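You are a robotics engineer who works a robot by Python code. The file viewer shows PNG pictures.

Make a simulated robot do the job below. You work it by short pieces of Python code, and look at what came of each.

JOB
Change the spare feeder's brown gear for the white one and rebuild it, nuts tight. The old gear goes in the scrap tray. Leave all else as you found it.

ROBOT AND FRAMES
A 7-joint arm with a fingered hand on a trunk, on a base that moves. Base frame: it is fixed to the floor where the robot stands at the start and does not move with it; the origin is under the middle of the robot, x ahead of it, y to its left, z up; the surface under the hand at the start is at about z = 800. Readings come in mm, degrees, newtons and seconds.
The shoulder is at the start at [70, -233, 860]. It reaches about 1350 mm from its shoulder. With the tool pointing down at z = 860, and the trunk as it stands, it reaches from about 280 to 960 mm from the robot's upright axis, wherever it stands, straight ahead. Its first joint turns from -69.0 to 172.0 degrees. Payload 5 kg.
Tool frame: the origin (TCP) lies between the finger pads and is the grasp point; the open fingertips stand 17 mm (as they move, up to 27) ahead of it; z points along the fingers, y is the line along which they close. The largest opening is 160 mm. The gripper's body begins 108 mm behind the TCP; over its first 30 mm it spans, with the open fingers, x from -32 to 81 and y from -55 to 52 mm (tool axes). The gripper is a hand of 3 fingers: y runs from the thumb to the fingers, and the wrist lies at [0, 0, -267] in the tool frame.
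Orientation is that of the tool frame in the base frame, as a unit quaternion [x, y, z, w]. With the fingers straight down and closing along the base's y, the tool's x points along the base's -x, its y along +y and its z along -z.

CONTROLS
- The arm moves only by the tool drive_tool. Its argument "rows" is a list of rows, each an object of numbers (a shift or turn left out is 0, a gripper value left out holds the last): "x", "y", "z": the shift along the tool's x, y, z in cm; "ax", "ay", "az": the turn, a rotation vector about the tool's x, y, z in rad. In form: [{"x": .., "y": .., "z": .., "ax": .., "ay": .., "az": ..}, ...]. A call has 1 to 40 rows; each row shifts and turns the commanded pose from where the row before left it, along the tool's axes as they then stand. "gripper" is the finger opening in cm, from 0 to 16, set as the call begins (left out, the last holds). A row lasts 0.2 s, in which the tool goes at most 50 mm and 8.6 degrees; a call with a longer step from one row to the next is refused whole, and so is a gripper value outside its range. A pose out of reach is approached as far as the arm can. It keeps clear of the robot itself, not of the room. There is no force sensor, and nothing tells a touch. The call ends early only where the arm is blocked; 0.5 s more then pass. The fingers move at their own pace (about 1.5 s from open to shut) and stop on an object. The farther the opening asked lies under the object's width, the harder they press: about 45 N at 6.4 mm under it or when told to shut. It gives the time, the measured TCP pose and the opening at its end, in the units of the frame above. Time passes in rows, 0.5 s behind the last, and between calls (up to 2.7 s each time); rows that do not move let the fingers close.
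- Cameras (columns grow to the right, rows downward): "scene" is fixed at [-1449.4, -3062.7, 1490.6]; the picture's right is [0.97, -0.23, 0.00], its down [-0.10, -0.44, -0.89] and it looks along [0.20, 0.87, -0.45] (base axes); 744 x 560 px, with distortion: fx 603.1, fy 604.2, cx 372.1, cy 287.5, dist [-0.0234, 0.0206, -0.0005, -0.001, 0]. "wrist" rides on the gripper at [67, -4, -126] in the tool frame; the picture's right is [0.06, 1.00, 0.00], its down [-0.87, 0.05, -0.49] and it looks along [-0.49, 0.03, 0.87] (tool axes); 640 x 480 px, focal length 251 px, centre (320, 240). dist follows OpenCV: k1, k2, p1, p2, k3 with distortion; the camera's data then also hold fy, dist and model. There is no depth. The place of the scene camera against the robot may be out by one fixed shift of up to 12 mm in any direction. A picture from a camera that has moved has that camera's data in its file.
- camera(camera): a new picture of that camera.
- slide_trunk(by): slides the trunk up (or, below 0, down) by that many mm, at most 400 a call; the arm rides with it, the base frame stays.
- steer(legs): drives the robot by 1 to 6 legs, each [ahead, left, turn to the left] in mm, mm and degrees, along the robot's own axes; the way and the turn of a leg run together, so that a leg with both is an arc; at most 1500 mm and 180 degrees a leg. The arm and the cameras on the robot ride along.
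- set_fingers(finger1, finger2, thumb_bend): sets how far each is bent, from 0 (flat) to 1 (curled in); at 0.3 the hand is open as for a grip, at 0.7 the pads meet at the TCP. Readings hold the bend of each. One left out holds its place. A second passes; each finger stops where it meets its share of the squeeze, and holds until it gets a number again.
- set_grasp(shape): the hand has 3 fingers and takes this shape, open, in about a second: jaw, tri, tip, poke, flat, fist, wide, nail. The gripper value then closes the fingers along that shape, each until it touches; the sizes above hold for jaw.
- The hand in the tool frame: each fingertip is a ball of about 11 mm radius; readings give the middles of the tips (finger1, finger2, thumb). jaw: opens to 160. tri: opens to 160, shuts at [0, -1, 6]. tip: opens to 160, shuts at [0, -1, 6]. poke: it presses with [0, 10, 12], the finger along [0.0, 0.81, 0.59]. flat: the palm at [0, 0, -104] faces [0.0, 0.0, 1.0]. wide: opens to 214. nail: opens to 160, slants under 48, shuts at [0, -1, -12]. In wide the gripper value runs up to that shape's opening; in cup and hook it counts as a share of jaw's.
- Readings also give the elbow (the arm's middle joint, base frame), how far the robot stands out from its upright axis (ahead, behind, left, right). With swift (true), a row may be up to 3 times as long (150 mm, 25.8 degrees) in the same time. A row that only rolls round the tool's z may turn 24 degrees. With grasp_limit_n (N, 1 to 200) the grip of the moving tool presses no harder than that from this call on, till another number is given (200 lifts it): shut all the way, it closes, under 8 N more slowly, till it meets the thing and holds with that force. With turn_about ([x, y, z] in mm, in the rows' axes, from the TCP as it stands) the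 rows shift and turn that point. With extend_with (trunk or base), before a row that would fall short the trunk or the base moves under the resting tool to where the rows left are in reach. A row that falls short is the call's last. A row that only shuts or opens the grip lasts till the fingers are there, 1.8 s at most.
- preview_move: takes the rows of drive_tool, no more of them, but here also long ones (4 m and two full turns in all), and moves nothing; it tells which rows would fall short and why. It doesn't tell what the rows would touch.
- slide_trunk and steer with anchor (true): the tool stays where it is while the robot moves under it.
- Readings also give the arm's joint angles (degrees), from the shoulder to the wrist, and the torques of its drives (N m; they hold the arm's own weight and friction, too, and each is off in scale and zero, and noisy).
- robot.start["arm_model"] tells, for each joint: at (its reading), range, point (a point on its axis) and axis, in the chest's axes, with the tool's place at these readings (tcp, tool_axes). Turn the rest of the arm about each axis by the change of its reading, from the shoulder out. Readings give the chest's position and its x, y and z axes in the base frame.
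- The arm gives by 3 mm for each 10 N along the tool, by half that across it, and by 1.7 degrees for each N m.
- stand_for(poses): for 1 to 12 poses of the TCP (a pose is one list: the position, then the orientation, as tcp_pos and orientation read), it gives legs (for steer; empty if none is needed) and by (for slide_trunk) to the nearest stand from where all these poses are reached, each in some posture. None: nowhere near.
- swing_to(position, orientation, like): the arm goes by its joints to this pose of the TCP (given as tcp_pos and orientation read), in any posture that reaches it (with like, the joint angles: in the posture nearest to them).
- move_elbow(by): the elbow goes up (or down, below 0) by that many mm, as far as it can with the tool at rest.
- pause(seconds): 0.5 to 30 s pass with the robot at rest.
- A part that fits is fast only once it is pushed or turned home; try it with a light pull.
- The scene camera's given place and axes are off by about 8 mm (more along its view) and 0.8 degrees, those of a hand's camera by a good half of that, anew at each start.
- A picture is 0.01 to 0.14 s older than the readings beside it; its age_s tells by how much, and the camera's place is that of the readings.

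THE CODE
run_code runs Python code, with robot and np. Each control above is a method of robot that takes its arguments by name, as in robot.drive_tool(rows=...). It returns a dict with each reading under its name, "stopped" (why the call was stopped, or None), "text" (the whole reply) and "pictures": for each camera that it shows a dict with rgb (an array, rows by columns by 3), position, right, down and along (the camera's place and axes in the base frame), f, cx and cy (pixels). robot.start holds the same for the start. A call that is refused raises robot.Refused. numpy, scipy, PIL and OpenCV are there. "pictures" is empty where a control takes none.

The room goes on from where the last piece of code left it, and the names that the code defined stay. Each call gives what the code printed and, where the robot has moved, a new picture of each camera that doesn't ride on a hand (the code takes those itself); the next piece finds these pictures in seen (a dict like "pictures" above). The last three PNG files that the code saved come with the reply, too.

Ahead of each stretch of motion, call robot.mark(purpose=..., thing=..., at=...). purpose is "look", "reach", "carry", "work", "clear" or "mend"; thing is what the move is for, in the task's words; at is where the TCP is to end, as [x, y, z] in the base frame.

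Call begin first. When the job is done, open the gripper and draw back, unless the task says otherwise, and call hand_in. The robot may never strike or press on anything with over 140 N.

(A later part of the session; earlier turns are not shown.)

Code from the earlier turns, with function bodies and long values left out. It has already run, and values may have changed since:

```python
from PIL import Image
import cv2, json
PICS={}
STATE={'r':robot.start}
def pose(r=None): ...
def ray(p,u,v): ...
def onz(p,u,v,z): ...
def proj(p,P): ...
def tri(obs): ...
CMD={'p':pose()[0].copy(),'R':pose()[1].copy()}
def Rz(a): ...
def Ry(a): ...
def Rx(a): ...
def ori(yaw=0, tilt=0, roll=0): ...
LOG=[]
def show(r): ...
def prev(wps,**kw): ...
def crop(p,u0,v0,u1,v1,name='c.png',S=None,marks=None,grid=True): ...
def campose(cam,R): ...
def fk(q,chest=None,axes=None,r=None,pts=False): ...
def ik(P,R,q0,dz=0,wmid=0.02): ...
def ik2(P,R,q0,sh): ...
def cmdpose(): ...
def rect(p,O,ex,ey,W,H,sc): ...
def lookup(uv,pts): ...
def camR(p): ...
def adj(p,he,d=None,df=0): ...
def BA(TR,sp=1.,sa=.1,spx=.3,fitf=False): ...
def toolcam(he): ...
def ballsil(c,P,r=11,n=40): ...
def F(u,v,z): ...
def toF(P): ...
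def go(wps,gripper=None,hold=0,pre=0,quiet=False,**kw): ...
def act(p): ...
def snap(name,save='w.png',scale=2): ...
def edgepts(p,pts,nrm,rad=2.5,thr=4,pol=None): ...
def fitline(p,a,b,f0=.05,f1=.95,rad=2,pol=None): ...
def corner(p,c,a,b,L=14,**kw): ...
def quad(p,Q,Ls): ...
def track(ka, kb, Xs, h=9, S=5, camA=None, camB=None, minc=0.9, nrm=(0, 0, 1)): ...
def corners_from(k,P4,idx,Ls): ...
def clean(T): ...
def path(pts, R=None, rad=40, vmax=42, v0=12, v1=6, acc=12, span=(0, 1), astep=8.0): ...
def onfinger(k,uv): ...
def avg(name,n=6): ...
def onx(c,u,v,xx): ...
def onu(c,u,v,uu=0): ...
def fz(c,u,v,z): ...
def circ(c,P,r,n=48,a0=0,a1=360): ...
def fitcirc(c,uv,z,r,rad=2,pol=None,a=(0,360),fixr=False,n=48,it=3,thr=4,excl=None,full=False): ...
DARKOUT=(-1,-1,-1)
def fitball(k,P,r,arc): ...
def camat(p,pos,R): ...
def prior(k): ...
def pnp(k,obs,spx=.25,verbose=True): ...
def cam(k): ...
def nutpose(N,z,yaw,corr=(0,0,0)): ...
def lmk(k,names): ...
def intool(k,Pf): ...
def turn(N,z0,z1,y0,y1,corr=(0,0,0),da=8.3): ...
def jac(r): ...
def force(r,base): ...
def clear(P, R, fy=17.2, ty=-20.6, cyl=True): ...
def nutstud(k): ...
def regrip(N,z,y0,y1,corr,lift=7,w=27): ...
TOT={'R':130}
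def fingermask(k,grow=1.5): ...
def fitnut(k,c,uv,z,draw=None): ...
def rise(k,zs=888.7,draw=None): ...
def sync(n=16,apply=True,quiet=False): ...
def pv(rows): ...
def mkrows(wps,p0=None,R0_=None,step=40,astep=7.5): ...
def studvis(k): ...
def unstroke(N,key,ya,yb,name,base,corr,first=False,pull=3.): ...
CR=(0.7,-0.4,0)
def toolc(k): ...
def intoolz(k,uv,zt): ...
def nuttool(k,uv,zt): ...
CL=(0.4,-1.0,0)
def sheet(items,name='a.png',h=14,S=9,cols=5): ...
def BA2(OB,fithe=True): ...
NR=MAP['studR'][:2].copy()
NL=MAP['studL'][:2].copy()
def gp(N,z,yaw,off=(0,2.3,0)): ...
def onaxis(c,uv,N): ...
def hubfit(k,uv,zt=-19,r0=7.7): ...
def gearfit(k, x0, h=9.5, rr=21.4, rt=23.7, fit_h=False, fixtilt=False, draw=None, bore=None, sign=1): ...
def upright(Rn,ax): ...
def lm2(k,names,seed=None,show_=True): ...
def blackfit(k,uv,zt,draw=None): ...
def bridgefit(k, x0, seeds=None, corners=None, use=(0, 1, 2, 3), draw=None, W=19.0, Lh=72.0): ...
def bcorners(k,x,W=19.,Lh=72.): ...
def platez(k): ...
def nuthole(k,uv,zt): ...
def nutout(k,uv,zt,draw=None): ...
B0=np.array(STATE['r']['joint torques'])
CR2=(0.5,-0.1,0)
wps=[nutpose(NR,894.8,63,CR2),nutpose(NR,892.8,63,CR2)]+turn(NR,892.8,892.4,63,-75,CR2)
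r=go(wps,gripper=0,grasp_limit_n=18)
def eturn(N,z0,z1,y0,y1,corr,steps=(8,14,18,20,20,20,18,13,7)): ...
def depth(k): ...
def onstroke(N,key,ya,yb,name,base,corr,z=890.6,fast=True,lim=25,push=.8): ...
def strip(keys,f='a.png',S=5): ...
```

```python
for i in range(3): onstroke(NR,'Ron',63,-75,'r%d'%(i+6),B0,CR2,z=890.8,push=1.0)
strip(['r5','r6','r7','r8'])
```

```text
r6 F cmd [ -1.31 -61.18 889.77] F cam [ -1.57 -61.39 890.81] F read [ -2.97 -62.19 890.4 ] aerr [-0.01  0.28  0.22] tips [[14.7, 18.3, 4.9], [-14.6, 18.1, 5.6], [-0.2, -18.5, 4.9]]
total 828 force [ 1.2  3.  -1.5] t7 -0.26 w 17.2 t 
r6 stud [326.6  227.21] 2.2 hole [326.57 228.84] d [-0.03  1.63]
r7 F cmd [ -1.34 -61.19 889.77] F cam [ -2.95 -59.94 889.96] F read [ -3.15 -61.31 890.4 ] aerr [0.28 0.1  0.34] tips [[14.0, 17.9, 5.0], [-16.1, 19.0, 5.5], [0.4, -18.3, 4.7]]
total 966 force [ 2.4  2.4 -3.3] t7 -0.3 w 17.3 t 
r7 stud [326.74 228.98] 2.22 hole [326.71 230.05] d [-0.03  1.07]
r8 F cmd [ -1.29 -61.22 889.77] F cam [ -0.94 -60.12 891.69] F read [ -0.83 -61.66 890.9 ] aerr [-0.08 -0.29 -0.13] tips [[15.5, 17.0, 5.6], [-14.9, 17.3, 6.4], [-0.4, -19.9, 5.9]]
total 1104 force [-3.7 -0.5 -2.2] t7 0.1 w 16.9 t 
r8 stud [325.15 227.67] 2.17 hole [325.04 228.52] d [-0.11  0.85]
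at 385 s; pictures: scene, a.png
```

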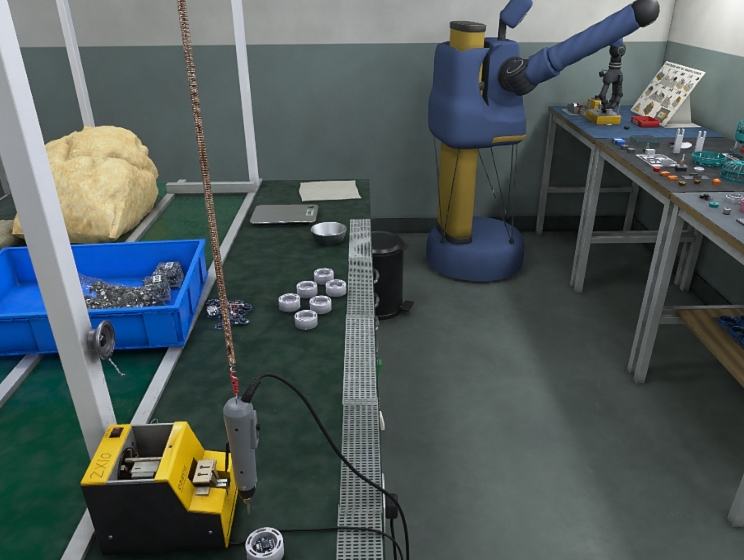

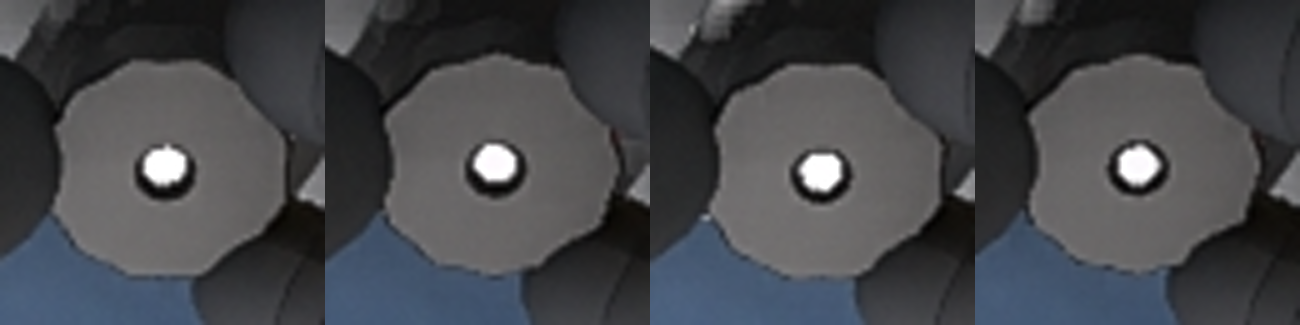

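```python
def yawof(k): return np.degrees(np.arctan2(-PICS[k]['cR'][1,0],-PICS[k]['cR'][0,0]))
for k in ['w%d'%i for i in range(17,30)]:
    print(k,toF(PICS[k]['cp']).round(1),round(yawof(k)),PICS[k]['w'])
strip(['w%d'%i for i in range(19,27)],'b.png')
for i in range(2): onstroke(NR,'Ron',63,-75,'r%d'%(i+9),B0,CR2,z=890.3,push=.7,lim=30)
strip(['r7','r8','r9','r10'])
```

```text
w17 [ -0. -61. 932.] -66 31.6
w18 [ -0.7 -60.5 893. ] -72 27.3
w19 [  0.1 -61.3 890.2] -72 17.3
w20 [  0.4 -61.7 890.3] -56 17.6
w21 [  2.1 -61.  890.8] 58 17.6
w22 [ -1.1 -61.5 890.3] -75 25.9
w23 [ -0.3 -62.2 894. ] -50 18.3
w24 [  3.4 -60.7 892.3] 63 17.8
w25 [  4.1 -60.7 893.5] 63 17.3
w26 [  3.6 -60.7 893.8] 63 18.3
w27 [ -0.9 -61.5 890.8] -75 27.8
w28 [  3.6 -60.7 893.5] 63 16.8
w29 [  3.6 -61.1 893.6] 63 19.7
r9 F cmd [ -1.28 -61.26 889.57] F cam [ -1.73 -60.25 890.72] F read [ -1.52 -60.78 889.2 ] aerr [ 0.02 -0.1   0.17] tips [[14.5, 17.0, 5.5], [-15.2, 17.2, 4.9], [0.3, -20.7, 4.0]]
total 1242 force [ 1.1  0.4 -1.2] t7 -0.14 w 17.8 t 
r9 stud [326.07 229.  ] 2.21 hole [325.95 229.61] d [-0.12  0.61]
r10 F cmd [ -1.25 -61.23 889.57] F cam [ -1.97 -60.41 890.46] F read [ -1.64 -61.21 889.6 ] aerr [ 0.34 -0.08 -0.13] tips [[14.8, 18.2, 4.6], [-14.7, 17.2, 5.1], [0.0, -19.1, 4.5]]
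total 1380 force [1.2 0.2 0.1] t7 -0.1 w 19.2 t 
r10 stud [326.19 227.87] 2.21 hole [326.04 228.36] d [-0.16  0.49]
at 398 s; pictures: scene, b.png, a.png
```

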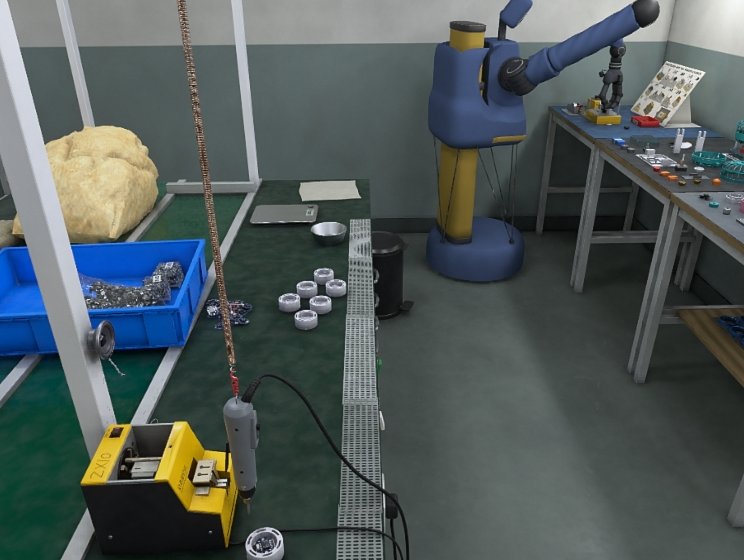

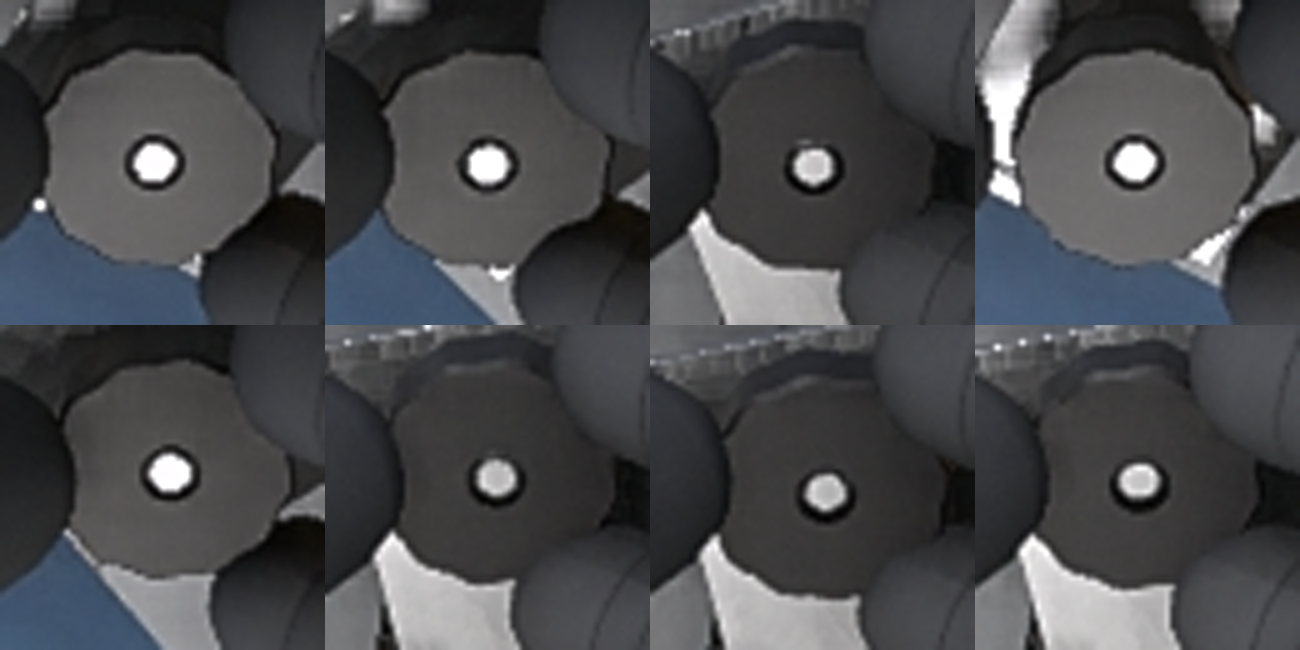

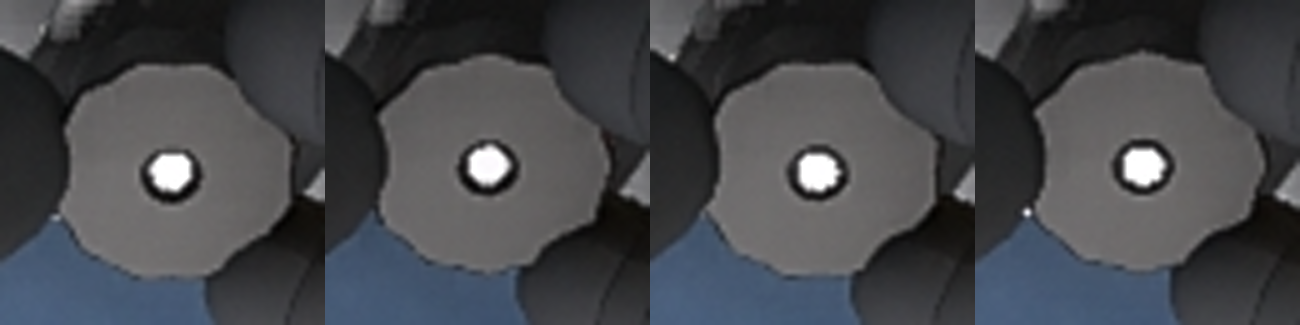

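```python
for k in ('w18','w19','w20','w22'):
    try: depth(k)
    except Exception as e: print(k,e)
def nutang(k):
    # angle of the nut's 12 corners in the hand's frame and in the world (mod 30)
    c=toolc(k);P,ap,an=fitnut(k,c,(325.8,228),-3.0)
    return round(an,1),round((an+yawof(k))%30,1)
for k in ['w18','w19','r5','r6','r7','r8','r9','r10']: print(k,nutang(k))
def tighten(N,key,ya,yb,name,base,corr,z=890.1,lim=30,parts=3,thr=.3,re=True):
    if re: regrip(N,z,yawof2(),ya,corr)
    ys=np.linspace(ya,yb,parts+1)
    for i in range(parts):
        r=go(turn(N,z-.5*i/parts,z-.5*(i+1)/parts,ys[i],ys[i+1],corr),gripper=0,grasp_limit_n=lim,pre=1 if (i==0 and re) else 0,quiet=True);TOT[key]+=ys[i]-ys[i+1]
        k='%s_%d'%(name,i);snap(k,save=None);t7=r['joint torques'][6]
        try: a=nutang(k)
        except Exception: a=None
        print('yaw',ys[i+1],'total',TOT[key],'t7',t7,'w',r['width'],'force',force(r,base).round(1),'angle',a)
        if t7+.15>thr: return i,ys[i+1]
    return None,yb
def yawof2():
    y=np.degrees(np.arctan2(-CMD['R'][1,0],-CMD['R'][0,0]));return y+360 if y<-100 else y
res=tighten(NR,'Ron',63,-75,'r11',B0,CR2);print(res)
strip([k for k in PICS if k.startswith('r11')])
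```

```text
w18 stud [323.97 227.05] 2.12 hole [323.94 227.33] d [-0.04  0.28]
w19 stud [323.46 227.1 ] 2.2 hole [323.31 227.49] d [-0.15  0.4 ]
w20 stud [325.16 227.56] 2.17 hole [325.08 227.98] d [-0.08  0.42]
w22 stud [324.52 227.03] 2.19 hole [324.4  227.41] d [-0.12  0.38]
w18 (np.float64(16.9), np.float64(4.9))
w19 (np.float64(14.4), np.float64(2.4))
r5 (np.float64(19.3), np.float64(4.3))
r6 (np.float64(4.2), np.float64(19.2))
r7 (np.float64(18.8), np.float64(3.8))
r8 (np.float64(4.7), np.float64(19.7))
r9 (np.float64(20.0), np.float64(5.0))
r10 (np.float64(4.3), np.float64(19.3))
r11_0 F cmd [  2.01 -62.3  889.97] F cam [  1.22 -62.78 891.37] F read [  3.01 -62.52 890.5 ] aerr [ 0.26 -0.15 -0.24] tips [[14.4, 17.9, 5.5], [-14.5, 18.0, 5.0], [0.3, -18.6, 3.7]]
yaw 17.0 total 1426.0 t7 -0.17 w 19.0 force [-4.8 -1.3 -0.5] angle (np.float64(20.1), np.float64(7.1))
r11_1 F cmd [  0.15 -62.4  889.77] F cam [ -1.56 -61.69 891.25] F read [  0.38 -63.15 890.6 ] aerr [0.37 0.26 0.3 ] tips [[15.2, 16.6, 5.1], [-15.5, 16.6, 5.5], [0.0, -20.3, 4.0]]
yaw -29.0 total 1472.0 t7 0.01 w 18.3 force [ 2.4  1.1 -4.5] angle (np.float64(21.4), np.float64(22.4))
r11_2 F cmd [ -1.27 -61.22 889.57] F cam [ -0.87 -60.06 891.05] F read [ -1.91 -60.85 890.5 ] aerr [0.2  0.07 0.22] tips [[15.2, 16.6, 5.1], [-15.5, 16.6, 5.5], [0.0, -20.3, 4.0]]
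yaw -75.0 total 1518.0 t7 -0.03 w 18.3 force [ 6.5  0.2 -1.2] angle (np.float64(23.0), np.float64(8.0))
(None, -75)
at 407 s; pictures: scene, a.png
```

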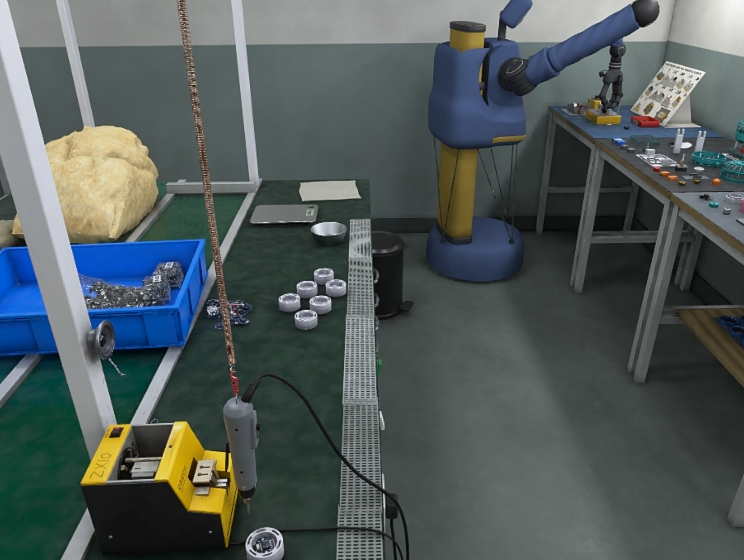

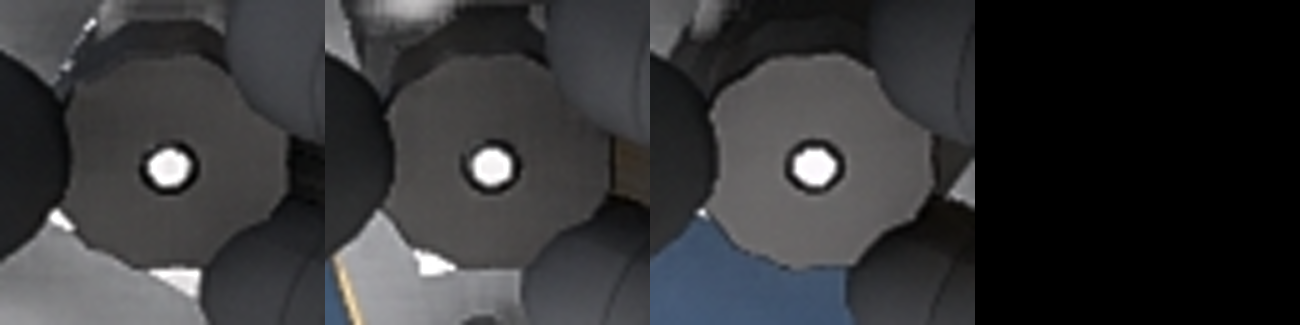

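```python
depth('r11_2')
res=tighten(NR,'Ron',63,-75,'r12',B0,CR2);print(res)
strip([k for k in PICS if k.startswith('r12')])
```

```text
r11_2 stud [325.46 227.97] 2.2 hole [325.37 228.26] d [-0.09  0.29]
r12_0 F cmd [  2.01 -62.28 889.97] F cam [ -1.47 -64.88 891.72] F read [ -1.13 -64.27 891.  ] aerr [ 0.05 -0.09  0.72] tips [[15.3, 13.5, 3.6], [-14.9, 21.0, 6.2], [0.5, -19.2, 3.6]]
yaw 17.0 total 1564.0 t7 0.06 w 18.8 force [16.   7.2 -6. ] angle (np.float64(9.9), np.float64(26.9))
r12_1 F cmd [  0.14 -62.47 889.77] F cam [ -5.38 -60.38 892.75] F read [ -5.19 -61.31 892.1 ] aerr [-0.11  0.48  0.68] tips [[15.4, 7.9, 2.7], [-14.9, 22.0, 6.3], [-0.6, -18.7, 3.6]]
yaw -29.0 total 1610.0 t7 -0.04 w 18.1 force [ 21.9   0.2 -10.3] angle (np.float64(0.3), np.float64(1.3))
r12_2 F cmd [ -1.25 -61.22 889.57] F cam [ -5.88 -57.22 891.95] F read [ -6.84 -58.68 892.3 ] aerr [0.1  0.37 1.22] tips [[15.0, -1.3, -1.3], [-14.9, 24.5, 6.9], [0.0, -15.4, 2.1]]
yaw -75.0 total 1656.0 t7 -0.01 w 17.0 force [ 26.2  -5.6 -12. ] angle (np.float64(0.6), np.float64(15.6))
(None, -75)
at 416 s; pictures: scene, a.png
```

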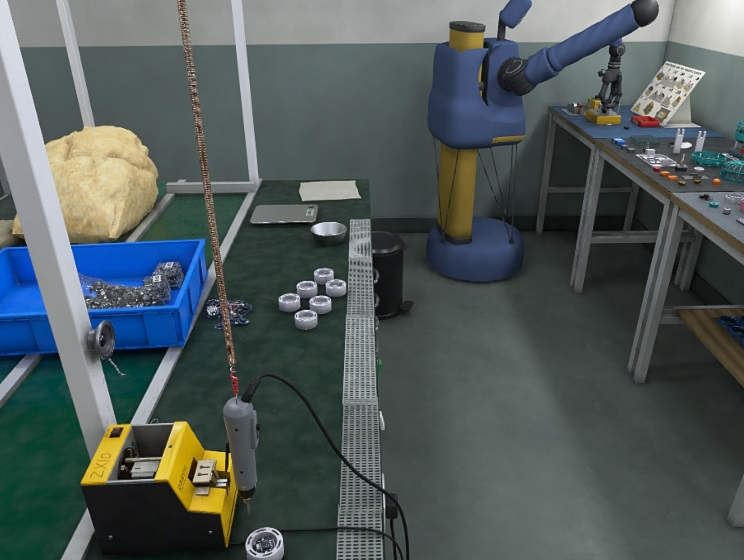

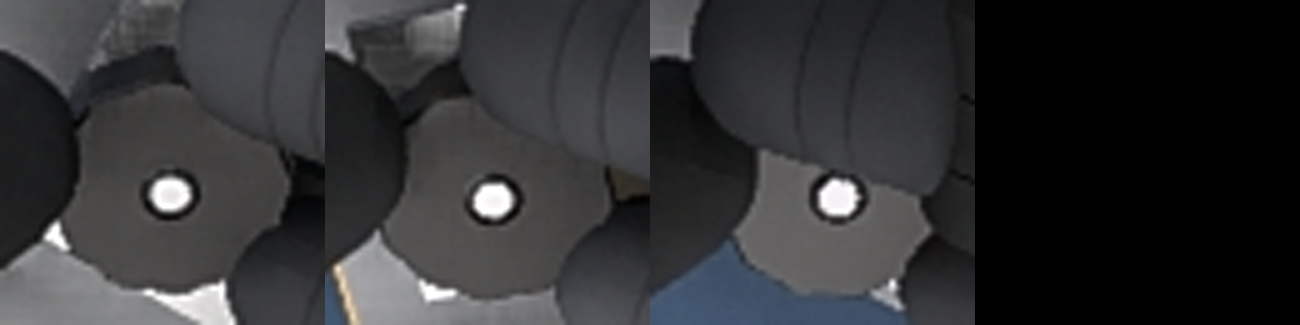

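```python
r=go([nutpose(NR,890.5,-75,CR2),nutpose(NR,897.5,-75,CR2)],gripper=30,pre=2)
print(force(r,B0))
p=snap('r13',save=None);avg('r13',3)
crop('r13',270,170,390,290,'a.png')
def nutang2(k,uv,zt,draw=None):
    c=toolc(k);q,_=fitcirc(c,uv,-zt,2.15,rad=3,pol=DARKOUT);P,ap,an=fitnut(k,c,q,-zt,draw=draw)
    return q.round(1),round(ap,2),round(an,1),round((an+yawof(k))%30,1)
for k,uv,zt in (('r11_2',(325.5,228),3),('r12_0',(326.5,233.5),3),('r12_1',(326.2,234.7),3),('r12_2',(330,234),3),('r13',(325.5,222),10),('w17',(326,203),45),('w18',(324,227),5),('w19',(323.5,227),3)):
    try: print(k,nutang2(k,uv,zt))
    except Exception as e: print(k,e)
for i,l in enumerate(LOG):
    if 'joint torques' in l and abs(toF(l['tcp_pos'])[1]+61)<5 and i<45: print(i,toF(l['tcp_pos']).round(1),l['joints'][6] if 'joints' in l else '',l['joint torques'][6],l['width'])
print(LOG[-1].keys())
```

```text
t 417.7 tcp [ 404.3 -253.6  898.6] err [ 0.32 -2.82  1.13] aerr [-0.16 -0.02 -0.36] w 31.4 stop None
   q [130.5, 35.8, -115.3, 124.5, -71.9, 26.1, 160.6] tq [34.94, -10.51, 27.08, -8.15, 1.79, -0.17, -0.28]
[-0.38  5.59  1.  ]
r13 F cmd [ -1.25 -61.22 897.47] F cam [ -0.93 -61.07 898.28] F read [ -0.38 -63.91 898.6 ] aerr [-0.14 -0.07 -0.4 ] tips [[15.0, 30.7, 7.7], [-15.3, 24.3, 6.5], [-0.1, -26.5, 4.6]]
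[80, 76, 80, 81]
r11_2 (array([325.5, 228. ]), np.float64(12.69), np.float64(23.0), np.float64(8.0))
r12_0 (array([326.6, 233.4]), np.float64(12.76), np.float64(9.3), np.float64(26.3))
r12_1 (array([326.2, 234.6]), np.float64(12.79), np.float64(0.3), np.float64(1.3))
r12_2 (array([330.2, 234.1]), np.float64(12.85), np.float64(15.1), np.float64(0.1))
r13 (array([325.8, 218.6]), np.float64(12.84), np.float64(17.7), np.float64(2.7))
w17 (array([324. , 202.1]), np.float64(13.05), np.float64(8.1), np.float64(2.1))
w18 (array([324. , 227.1]), np.float64(12.74), np.float64(16.9), np.float64(4.9))
w19 (array([323.5, 227.1]), np.float64(12.65), np.float64(14.4), np.float64(2.4))
15 [ -0.1 -59.6 933.7]  -0.25 31.6
16 [ -2.5 -60.7 893.9]  -0.24 27.3
17 [ -0.  -61.  892.6]  -0.23 26.2
18 [ -1.  -60.  891.4]  -0.11 17.3
19 [ -1.2 -61.5 891.6]  0.0 17.6
20 [  3.1 -60.6 890.6]  0.0 17.6
21 [ -0.7 -60.8 891.6]  -0.09 25.9
22 [  0.5 -63.5 892.3]  -0.52 18.3
23 [  4.2 -59.7 891.3]  -0.23 17.8
24 [ -3.7 -60.8 892.8]  -0.22 25.7
25 [  4.6 -61.5 891.6]  -0.18 17.3
26 [ -1.5 -61.  893.8]  -0.24 25.7
27 [  2.7 -61.1 894. ]  -0.21 18.3
28 [ -0.7 -61.9 892.2]  -0.18 27.8
29 [  2.1 -61.3 893.2]  -0.04 16.8
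30 [ -1.6 -60.3 892.3]  -0.1 28.2
31 [  2.7 -60.9 893.6]  -0.1 19.7
32 [ -3.6 -59.  894.1]  -0.27 28.3
33 [  2.9 -64.1 893.9]  -0.13 18.9
34 [ -0.5 -58.7 924.5]  -0.25 27.6
35 [ -3.4 -59.  916.3]  -0.16 61.5
36 [ -3.7 -57.4 923. ]  -0.12 29.2
37 [ -1.  -62.4 893.5]  -0.26 25.8
38 [  3.5 -60.5 894.2]  -0.12 17.5
39 [  3.4 -60.5 894.6]  -0.07 17.5
40 [ -1.6 -62.9 892.6]  -0.29 27.9
41 [  3.6 -59.1 893.3]  -0.01 17.2
42 [  0.6 -61.1 893.8]  -0.07 27.1
43 [  3.9 -61.6 894. ]  -0.07 16.7
44 [  1.2 -60.7 895.6]  -0.08 27.6
dict_keys(['stopped', 'text', 'clock', 'tcp_pos', 'orientation', 'width', 'shape', 'bend', 'fingertips', 'joint angles', 'joint torques', 'elbow', "joints allow a turn about the tool's z of", 'trunk travel left (down, up)', 'robot x, y, heading', 'stands out', 'chest position', 'chest axes'])
at 418 s; pictures: scene, a.png
```

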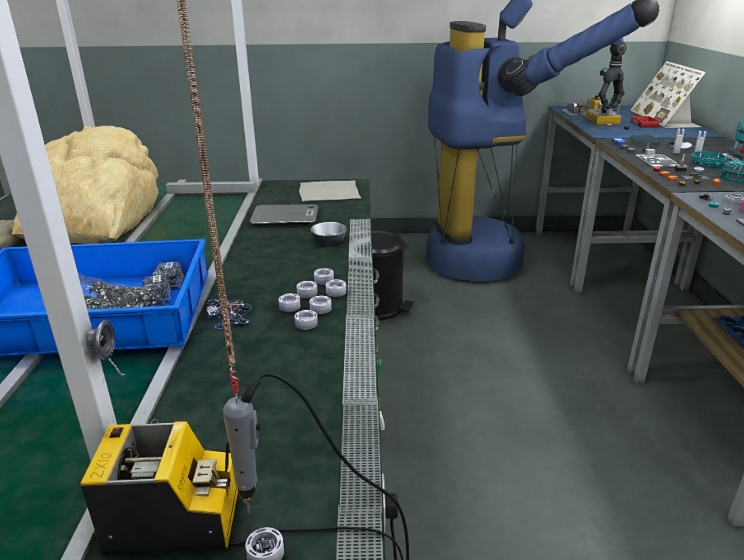

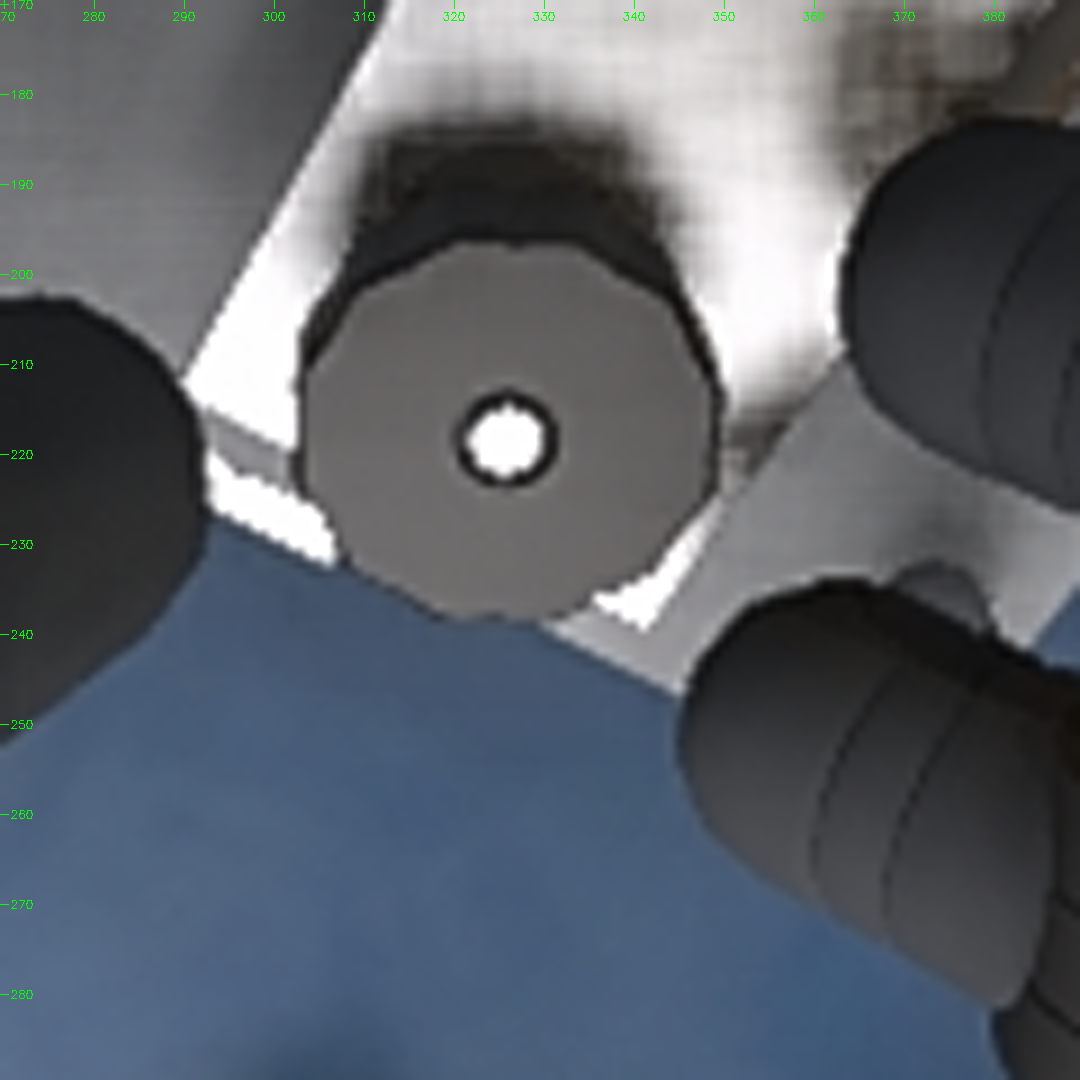

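```python
regrip(NR,890.1,-75,63,CR2,lift=8)
snap('r14',save=None);avg('r14',2);print(nutang2('r14',(325.5,228),3))
r=go(turn(NR,890.1,889.9,63,38,CR2,da=6.5),gripper=11,grasp_limit_n=60,pre=2)
snap('r15',save=None);avg('r15',2);print(force(r,B0),nutang2('r15',(325.5,229),3))
strip(['r14','r15'])
```

```text
r14 F cmd [  3.18 -60.8  890.07] F cam [ -0.28 -59.32 892.25] F read [  1.15 -59.33 892.  ] aerr [0.17 0.07 0.13] tips [[15.1, 23.2, 6.3], [-15.8, 24.2, 6.4], [-0.7, -26.0, 5.7]]
[73, 73, 68]
(array([323.1, 226.6]), np.float64(13.25), np.float64(28.3), np.float64(1.3))
t 423.2 tcp [ 408.  -252.2  891.4] err [ 0.26 -0.23  1.53] aerr [ 0.07 -0.22  0.54] w 18.8 stop None
   q [133.9, 34.0, -121.3, 124.7, -66.2, 26.3, 47.4] tq [32.58, -10.3, 22.4, -5.56, 0.53, 0.84, 0.17]
r15 F cmd [  2.67 -61.65 889.87] F cam [  0.75 -61.03 891.6 ] F read [  2.97 -61.82 891.4 ] aerr [ 0.12 -0.23  0.57] tips [[14.8, 16.1, 4.9], [-15.0, 17.1, 5.2], [0.5, -19.1, 3.4]]
[73, 76, 81]
[-3.56  1.3  -4.58] (array([325.9, 227.8]), np.float64(13.14), np.float64(12.5), np.float64(20.5))
at 423 s; pictures: scene, a.png
```

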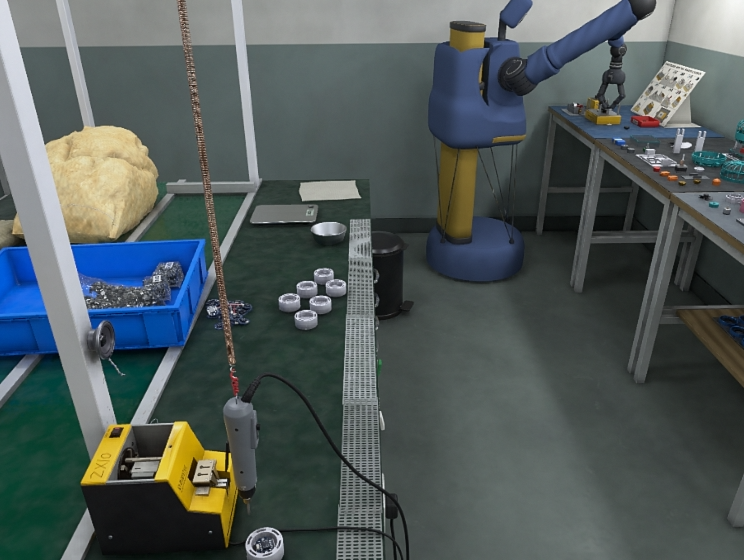

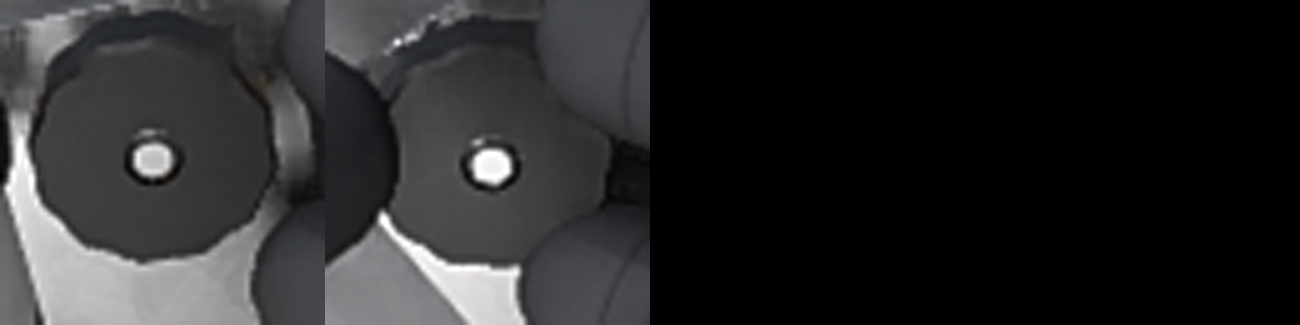

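```python
r=go(turn(NR,890.2,890.2,38,16,CR2,da=5.6))
snap('r16',save=None);avg('r16',2);print(force(r,B0),nutang2('r16',(325.5,229),3))
strip(['r14','r15','r16'])
```

```text
t 424.5 tcp [ 405.2 -253.5  893.5] err [-1.77 -1.07  3.33] aerr [-0.42 -0.29  0.33] w 18.8 stop None
   q [133.4, 34.2, -120.1, 124.7, -67.8, 26.4, 69.5] tq [30.52, -10.94, 19.81, -10.93, 1.87, -2.3, 0.05]
r16 F cmd [  2.01 -62.24 890.17] F cam [ -0.74 -63.06 893.54] F read [  0.48 -63.64 893.5 ] aerr [-0.49 -0.3   0.27] tips [[15.4, 13.3, 5.0], [-14.6, 19.4, 6.1], [-0.2, -15.0, 0.8]]
[73, 70, 76]
[  7.9    6.53 -13.69] (array([326. , 229.8]), np.float64(12.49), np.float64(22.7), np.float64(8.7))
at 424 s; pictures: scene, a.png
```

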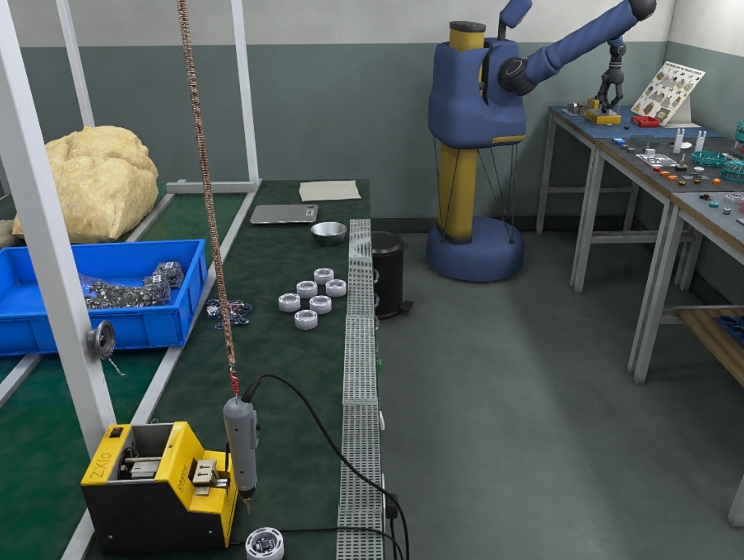

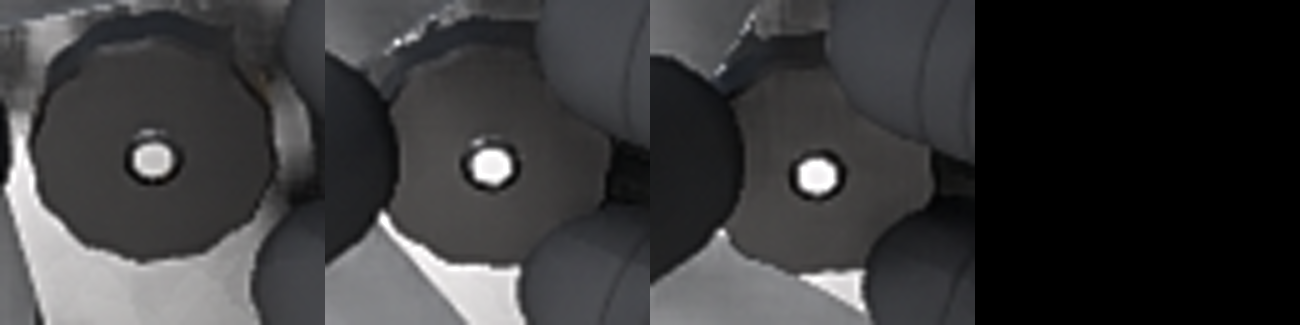

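```python
r=go([nutpose(NR,892,16,CR2),nutpose(NR,899,16,CR2)],gripper=27,pre=1,grasp_limit_n=30)
snap('r17',save=None);avg('r17',4);print(force(r,B0),nutang2('r17',(325.5,219),11,draw='b.png'))
crop('r17',270,160,390,280,'a.png')
```

```text
t 426.2 tcp [ 407.  -252.4  898.4] err [ 0.03  0.03 -0.57] aerr [-0.1  -0.13 -0.12] w 26.6 stop None
   q [133.7, 34.4, -119.7, 124.4, -68.0, 27.0, 69.5] tq [34.47, -10.21, 22.4, -8.18, -0.14, -0.07, -0.22]
r17 F cmd [  2.01 -62.24 898.97] F cam [  1.14 -61.98 899.97] F read [  2.03 -62.21 898.4 ] aerr [-0.05 -0.17 -0.08] tips [[14.5, 17.4, 5.2], [-15.1, 22.8, 5.9], [-0.3, -20.9, 2.2]]
[76, 72, 71, 69, 75]
[ 0.09 -0.19 -2.2 ] (array([326.1, 220.9]), np.float64(12.77), np.float64(25.9), np.float64(11.9))
at 426 s; pictures: scene, b.png, a.png
```

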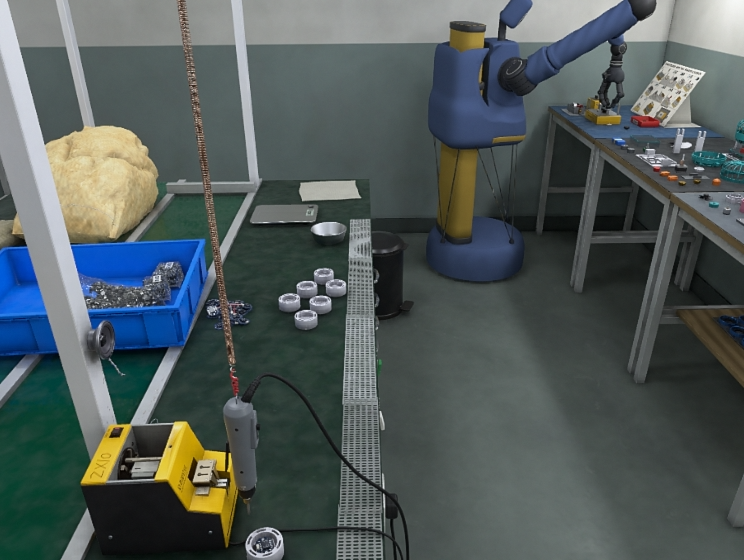

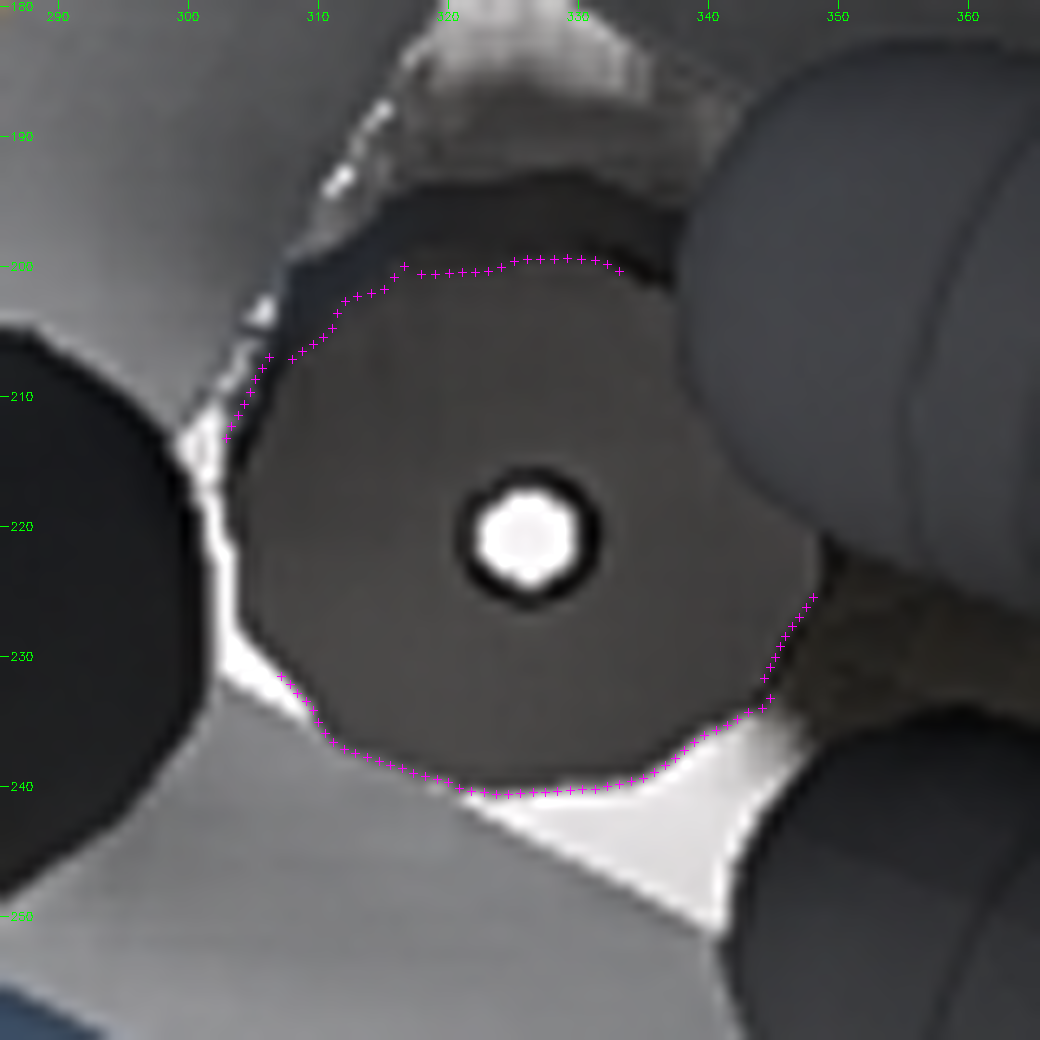

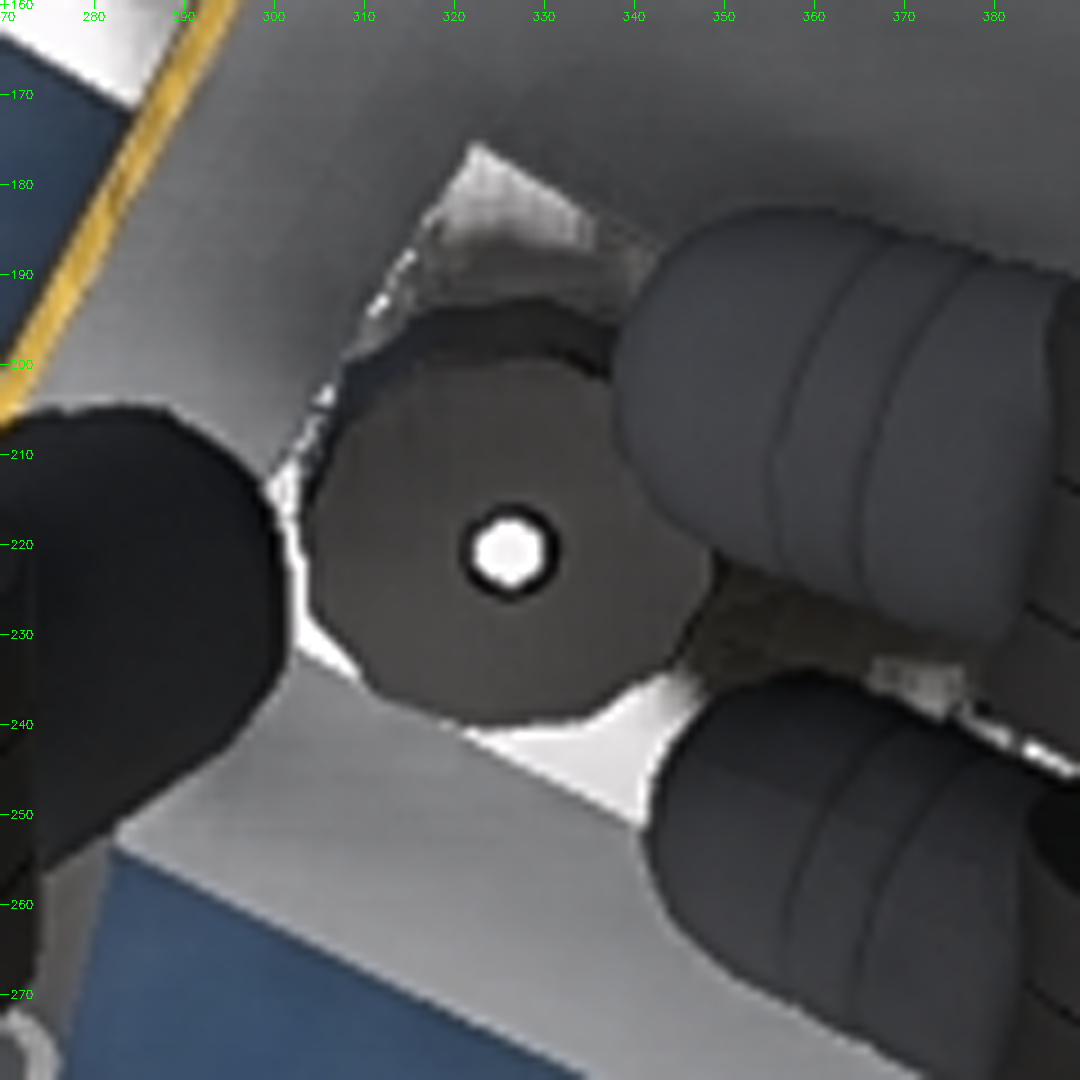

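```python
P,R=gp(NBL,838,140,off=(0,2,0));ul,vl,_=toF(P);u,v,_=toF(CMD['p'])
robot.mark(purpose='reach',thing='the second thumb nut',at=[float(x) for x in gp(NBL,817,140)[0]])
wps=path([F(u,v,936),F(ul,vl,936),P],R,rad=[14,50],vmax=40,v0=9,v1=6,acc=10,span=(0.1,.93))
print([(toF(w[0]).round(0).tolist()) for w in wps]);prev(wps)
print([round(clear(w[0]+[0,0,1],w[1],fy=25,ty=-28),1) for w in wps[:10]])
```

```text
[[2.0, -62.0, 908.0], [2.0, -62.0, 921.0], [4.0, -66.0, 933.0], [8.0, -78.0, 936.0], [13.0, -91.0, 936.0], [18.0, -103.0, 936.0], [23.0, -116.0, 936.0], [27.0, -128.0, 936.0], [32.0, -141.0, 936.0], [37.0, -154.0, 936.0], [42.0, -166.0, 934.0], [46.0, -178.0, 930.0], [50.0, -188.0, 922.0], [52.0, -194.0, 910.0], [54.0, -197.0, 897.0], [54.0, -198.0, 884.0], [54.0, -198.0, 871.0], [54.0, -198.0, 857.0], [54.0, -198.0, 844.0], [54.0, -198.0, 838.0]]
20 every row is in reach
fingertips at the last pose, as now bent (base frame): [[431.0, -419.0, 833.0], [405.0, -404.0, 832.0], [445.0, -380.0, 836.0]]
[np.float64(24.1), np.float64(28.5), np.float64(32.8), np.float64(32.3), np.float64(33.5), np.float64(38.6), np.float64(45.0), np.float64(49.5), np.float64(54.7), np.float64(65.6)]
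at 426 s; pictures: scene
```

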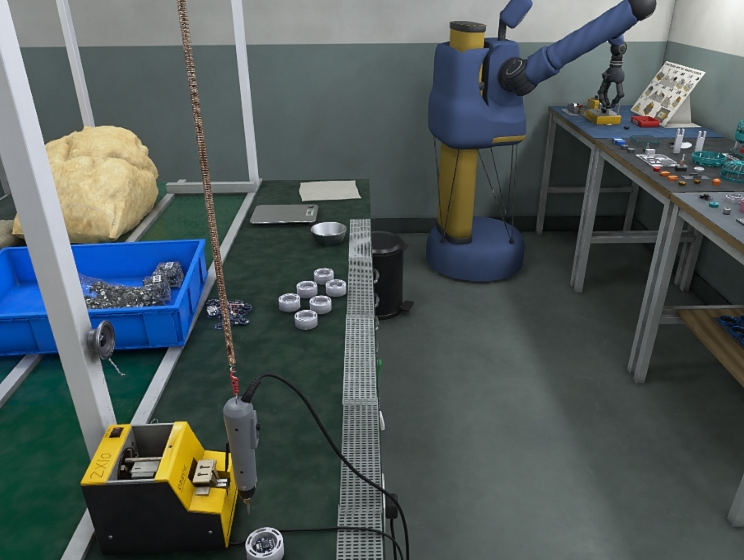

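```python
r=go(wps,gripper=32)
p=snap('w103',save=None); avg('w103',2)
crop('w103',250,150,400,300,'a.png')
print(nuthole('w103',(326,214),23.5)); print(nutout('w103',(326,214),23.5))
```

```text
t 430.5 tcp [ 431.2 -396.2  838.6] err [-0.09 -0.62  0.64] aerr [-0.07  0.15  0.13] w 31.8 stop None
   q [133.6, 45.9, -130.1, 122.6, -69.5, 20.8, -70.5] tq [34.39, -14.33, 24.28, -5.82, -0.17, -0.19, -0.16]
w103 F cmd [  53.91 -197.85  837.96] F cam [  53.11 -199.67  839.44] F read [  53.94 -198.48  838.6 ] aerr [-0.07  0.09  0.15] tips [[14.6, 26.4, 5.8], [-14.8, 25.7, 7.7], [0.0, -27.5, 4.9]]
[68, 64, 80]
(array([321.88, 211.8 ]), np.float64(3.23), array([ 0.68,  0.21, 23.5 ]))
(array([ 1.22,  0.48, 23.5 ]), np.float64(13.33), 115)
at 431 s; pictures: scene, a.png
```

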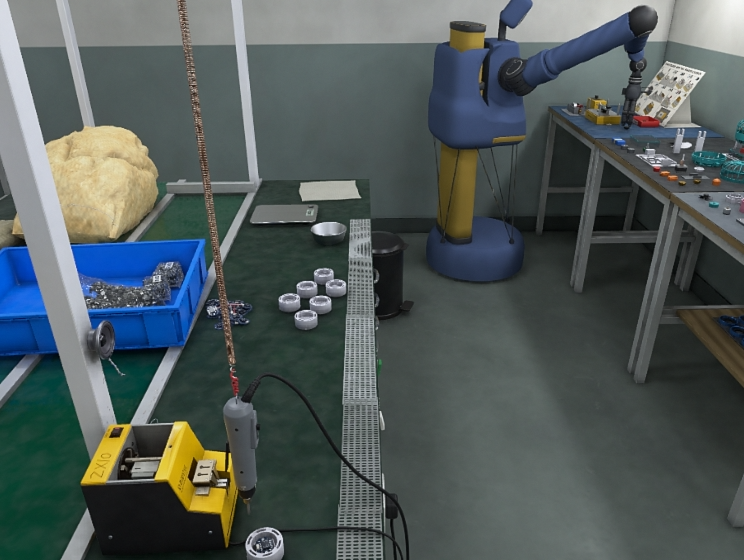

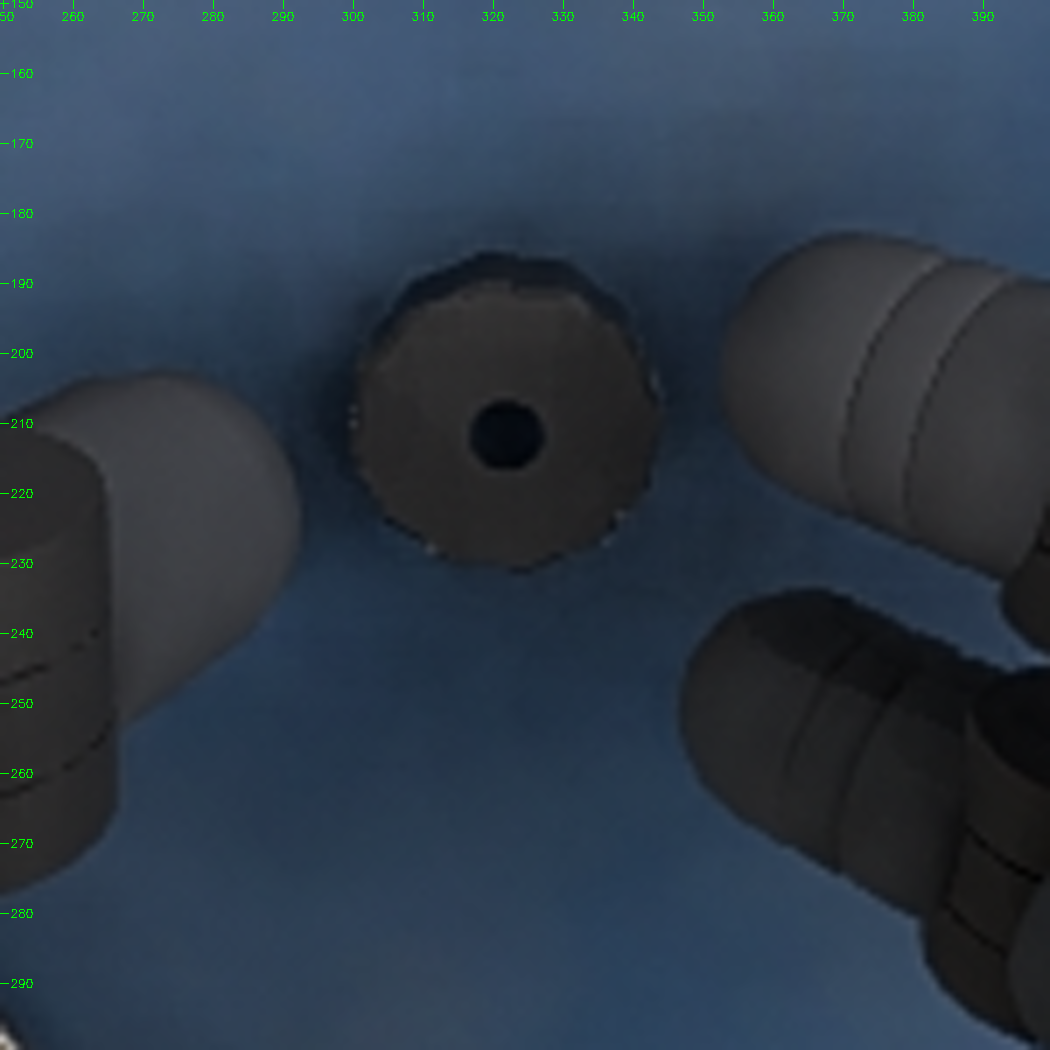

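```python
R=CMD['R'];P=CMD['p']+R@np.array([0.1,-0.9,0]);ul,vl,_=toF(P)
B0=np.array(STATE['r']['joint torques'])
r=go([(F(ul,vl,824),R,8),(F(ul,vl,817.3),R,3.5)],gripper=27)
print(force(r,B0))
p=snap('w104',save=None); h=nuthole('w104',(324.5,226),4.5);print(h)
assert abs(h[2][0])<2 and abs(h[2][1]-1.5)<1.8
r=go([],gripper=0,grasp_limit_n=10,hold=2)
robot.mark(purpose='carry',thing='the second thumb nut onto its stud',at=[float(x) for x in nutpose(NL,893,245,CL)[0]])
r=go([(F(ul,vl,823),R,6),(F(ul,vl,838),R,8)])
p=snap('w105',save=None); avg('w105',3); print(nuthole('w105',(324.5,226.5),4))
Image.fromarray((np.hstack([cv2.resize(PICS[k]['rgb'][180:280,270:380],None,fx=4,fy=4,interpolation=cv2.INTER_CUBIC) for k in ('w104','w105','w99')]).astype(float)*1.7).clip(0,255).astype(np.uint8)).save('b.png')
```

```text
t 431.7 tcp [ 431.6 -394.1  819.7] err [-0.35  0.86  2.44] aerr [-0.07  0.15  0.02] w 26.8 stop None
   q [131.7, 45.9, -130.2, 122.7, -68.6, 18.9, -70.1] tq [33.13, -13.6, 23.01, -4.76, -0.22, -0.12, -0.13]
[-0.33 -0.16 -2.84]
w104 F cmd [  54.43 -197.11  817.26] F cam [  54.82 -196.85  819.64] F read [  53.92 -196.34  819.7 ] aerr [0.06 0.21 0.01] tips [[15.0, 23.9, 6.1], [-14.9, 25.0, 6.7], [0.3, -27.2, 5.5]]
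(array([322.67, 224.61]), np.float64(2.83), array([1.23, 0.55, 4.5 ]))
t 433.6 tcp [ 431.5 -394.2  819.4] err [-0.45  0.76  2.14] aerr [-0.07  0.15  0.02] w 10.9 stop None
   q [131.7, 45.9, -130.2, 122.7, -68.6, 18.9, -70.1] tq [35.79, -14.46, 24.38, -5.13, -0.17, 0.02, -0.22]
t 434.7 tcp [ 431.7 -394.8  837.9] err [-0.25  0.16 -0.06] aerr [-0.07  0.15  0.02] w 10.2 stop None
   q [133.0, 45.9, -129.4, 122.3, -69.8, 20.7, -70.5] tq [34.19, -14.36, 25.2, -6.2, -0.22, 0.02, -0.11]
w105 F cmd [  54.43 -197.11  837.96] F cam [  55.94 -197.09  839.22] F read [  54.15 -197.01  837.9 ] aerr [ 0.02  0.11 -0.04] tips [[14.8, 6.7, 5.1], [-14.5, 7.0, 5.0], [-0.7, -21.1, 4.3]]
[63, 65, 78, 67]
(array([324.08, 226.65]), np.float64(2.89), array([0.29, 1.38, 4.  ]))
at 435 s; pictures: scene, b.png
```

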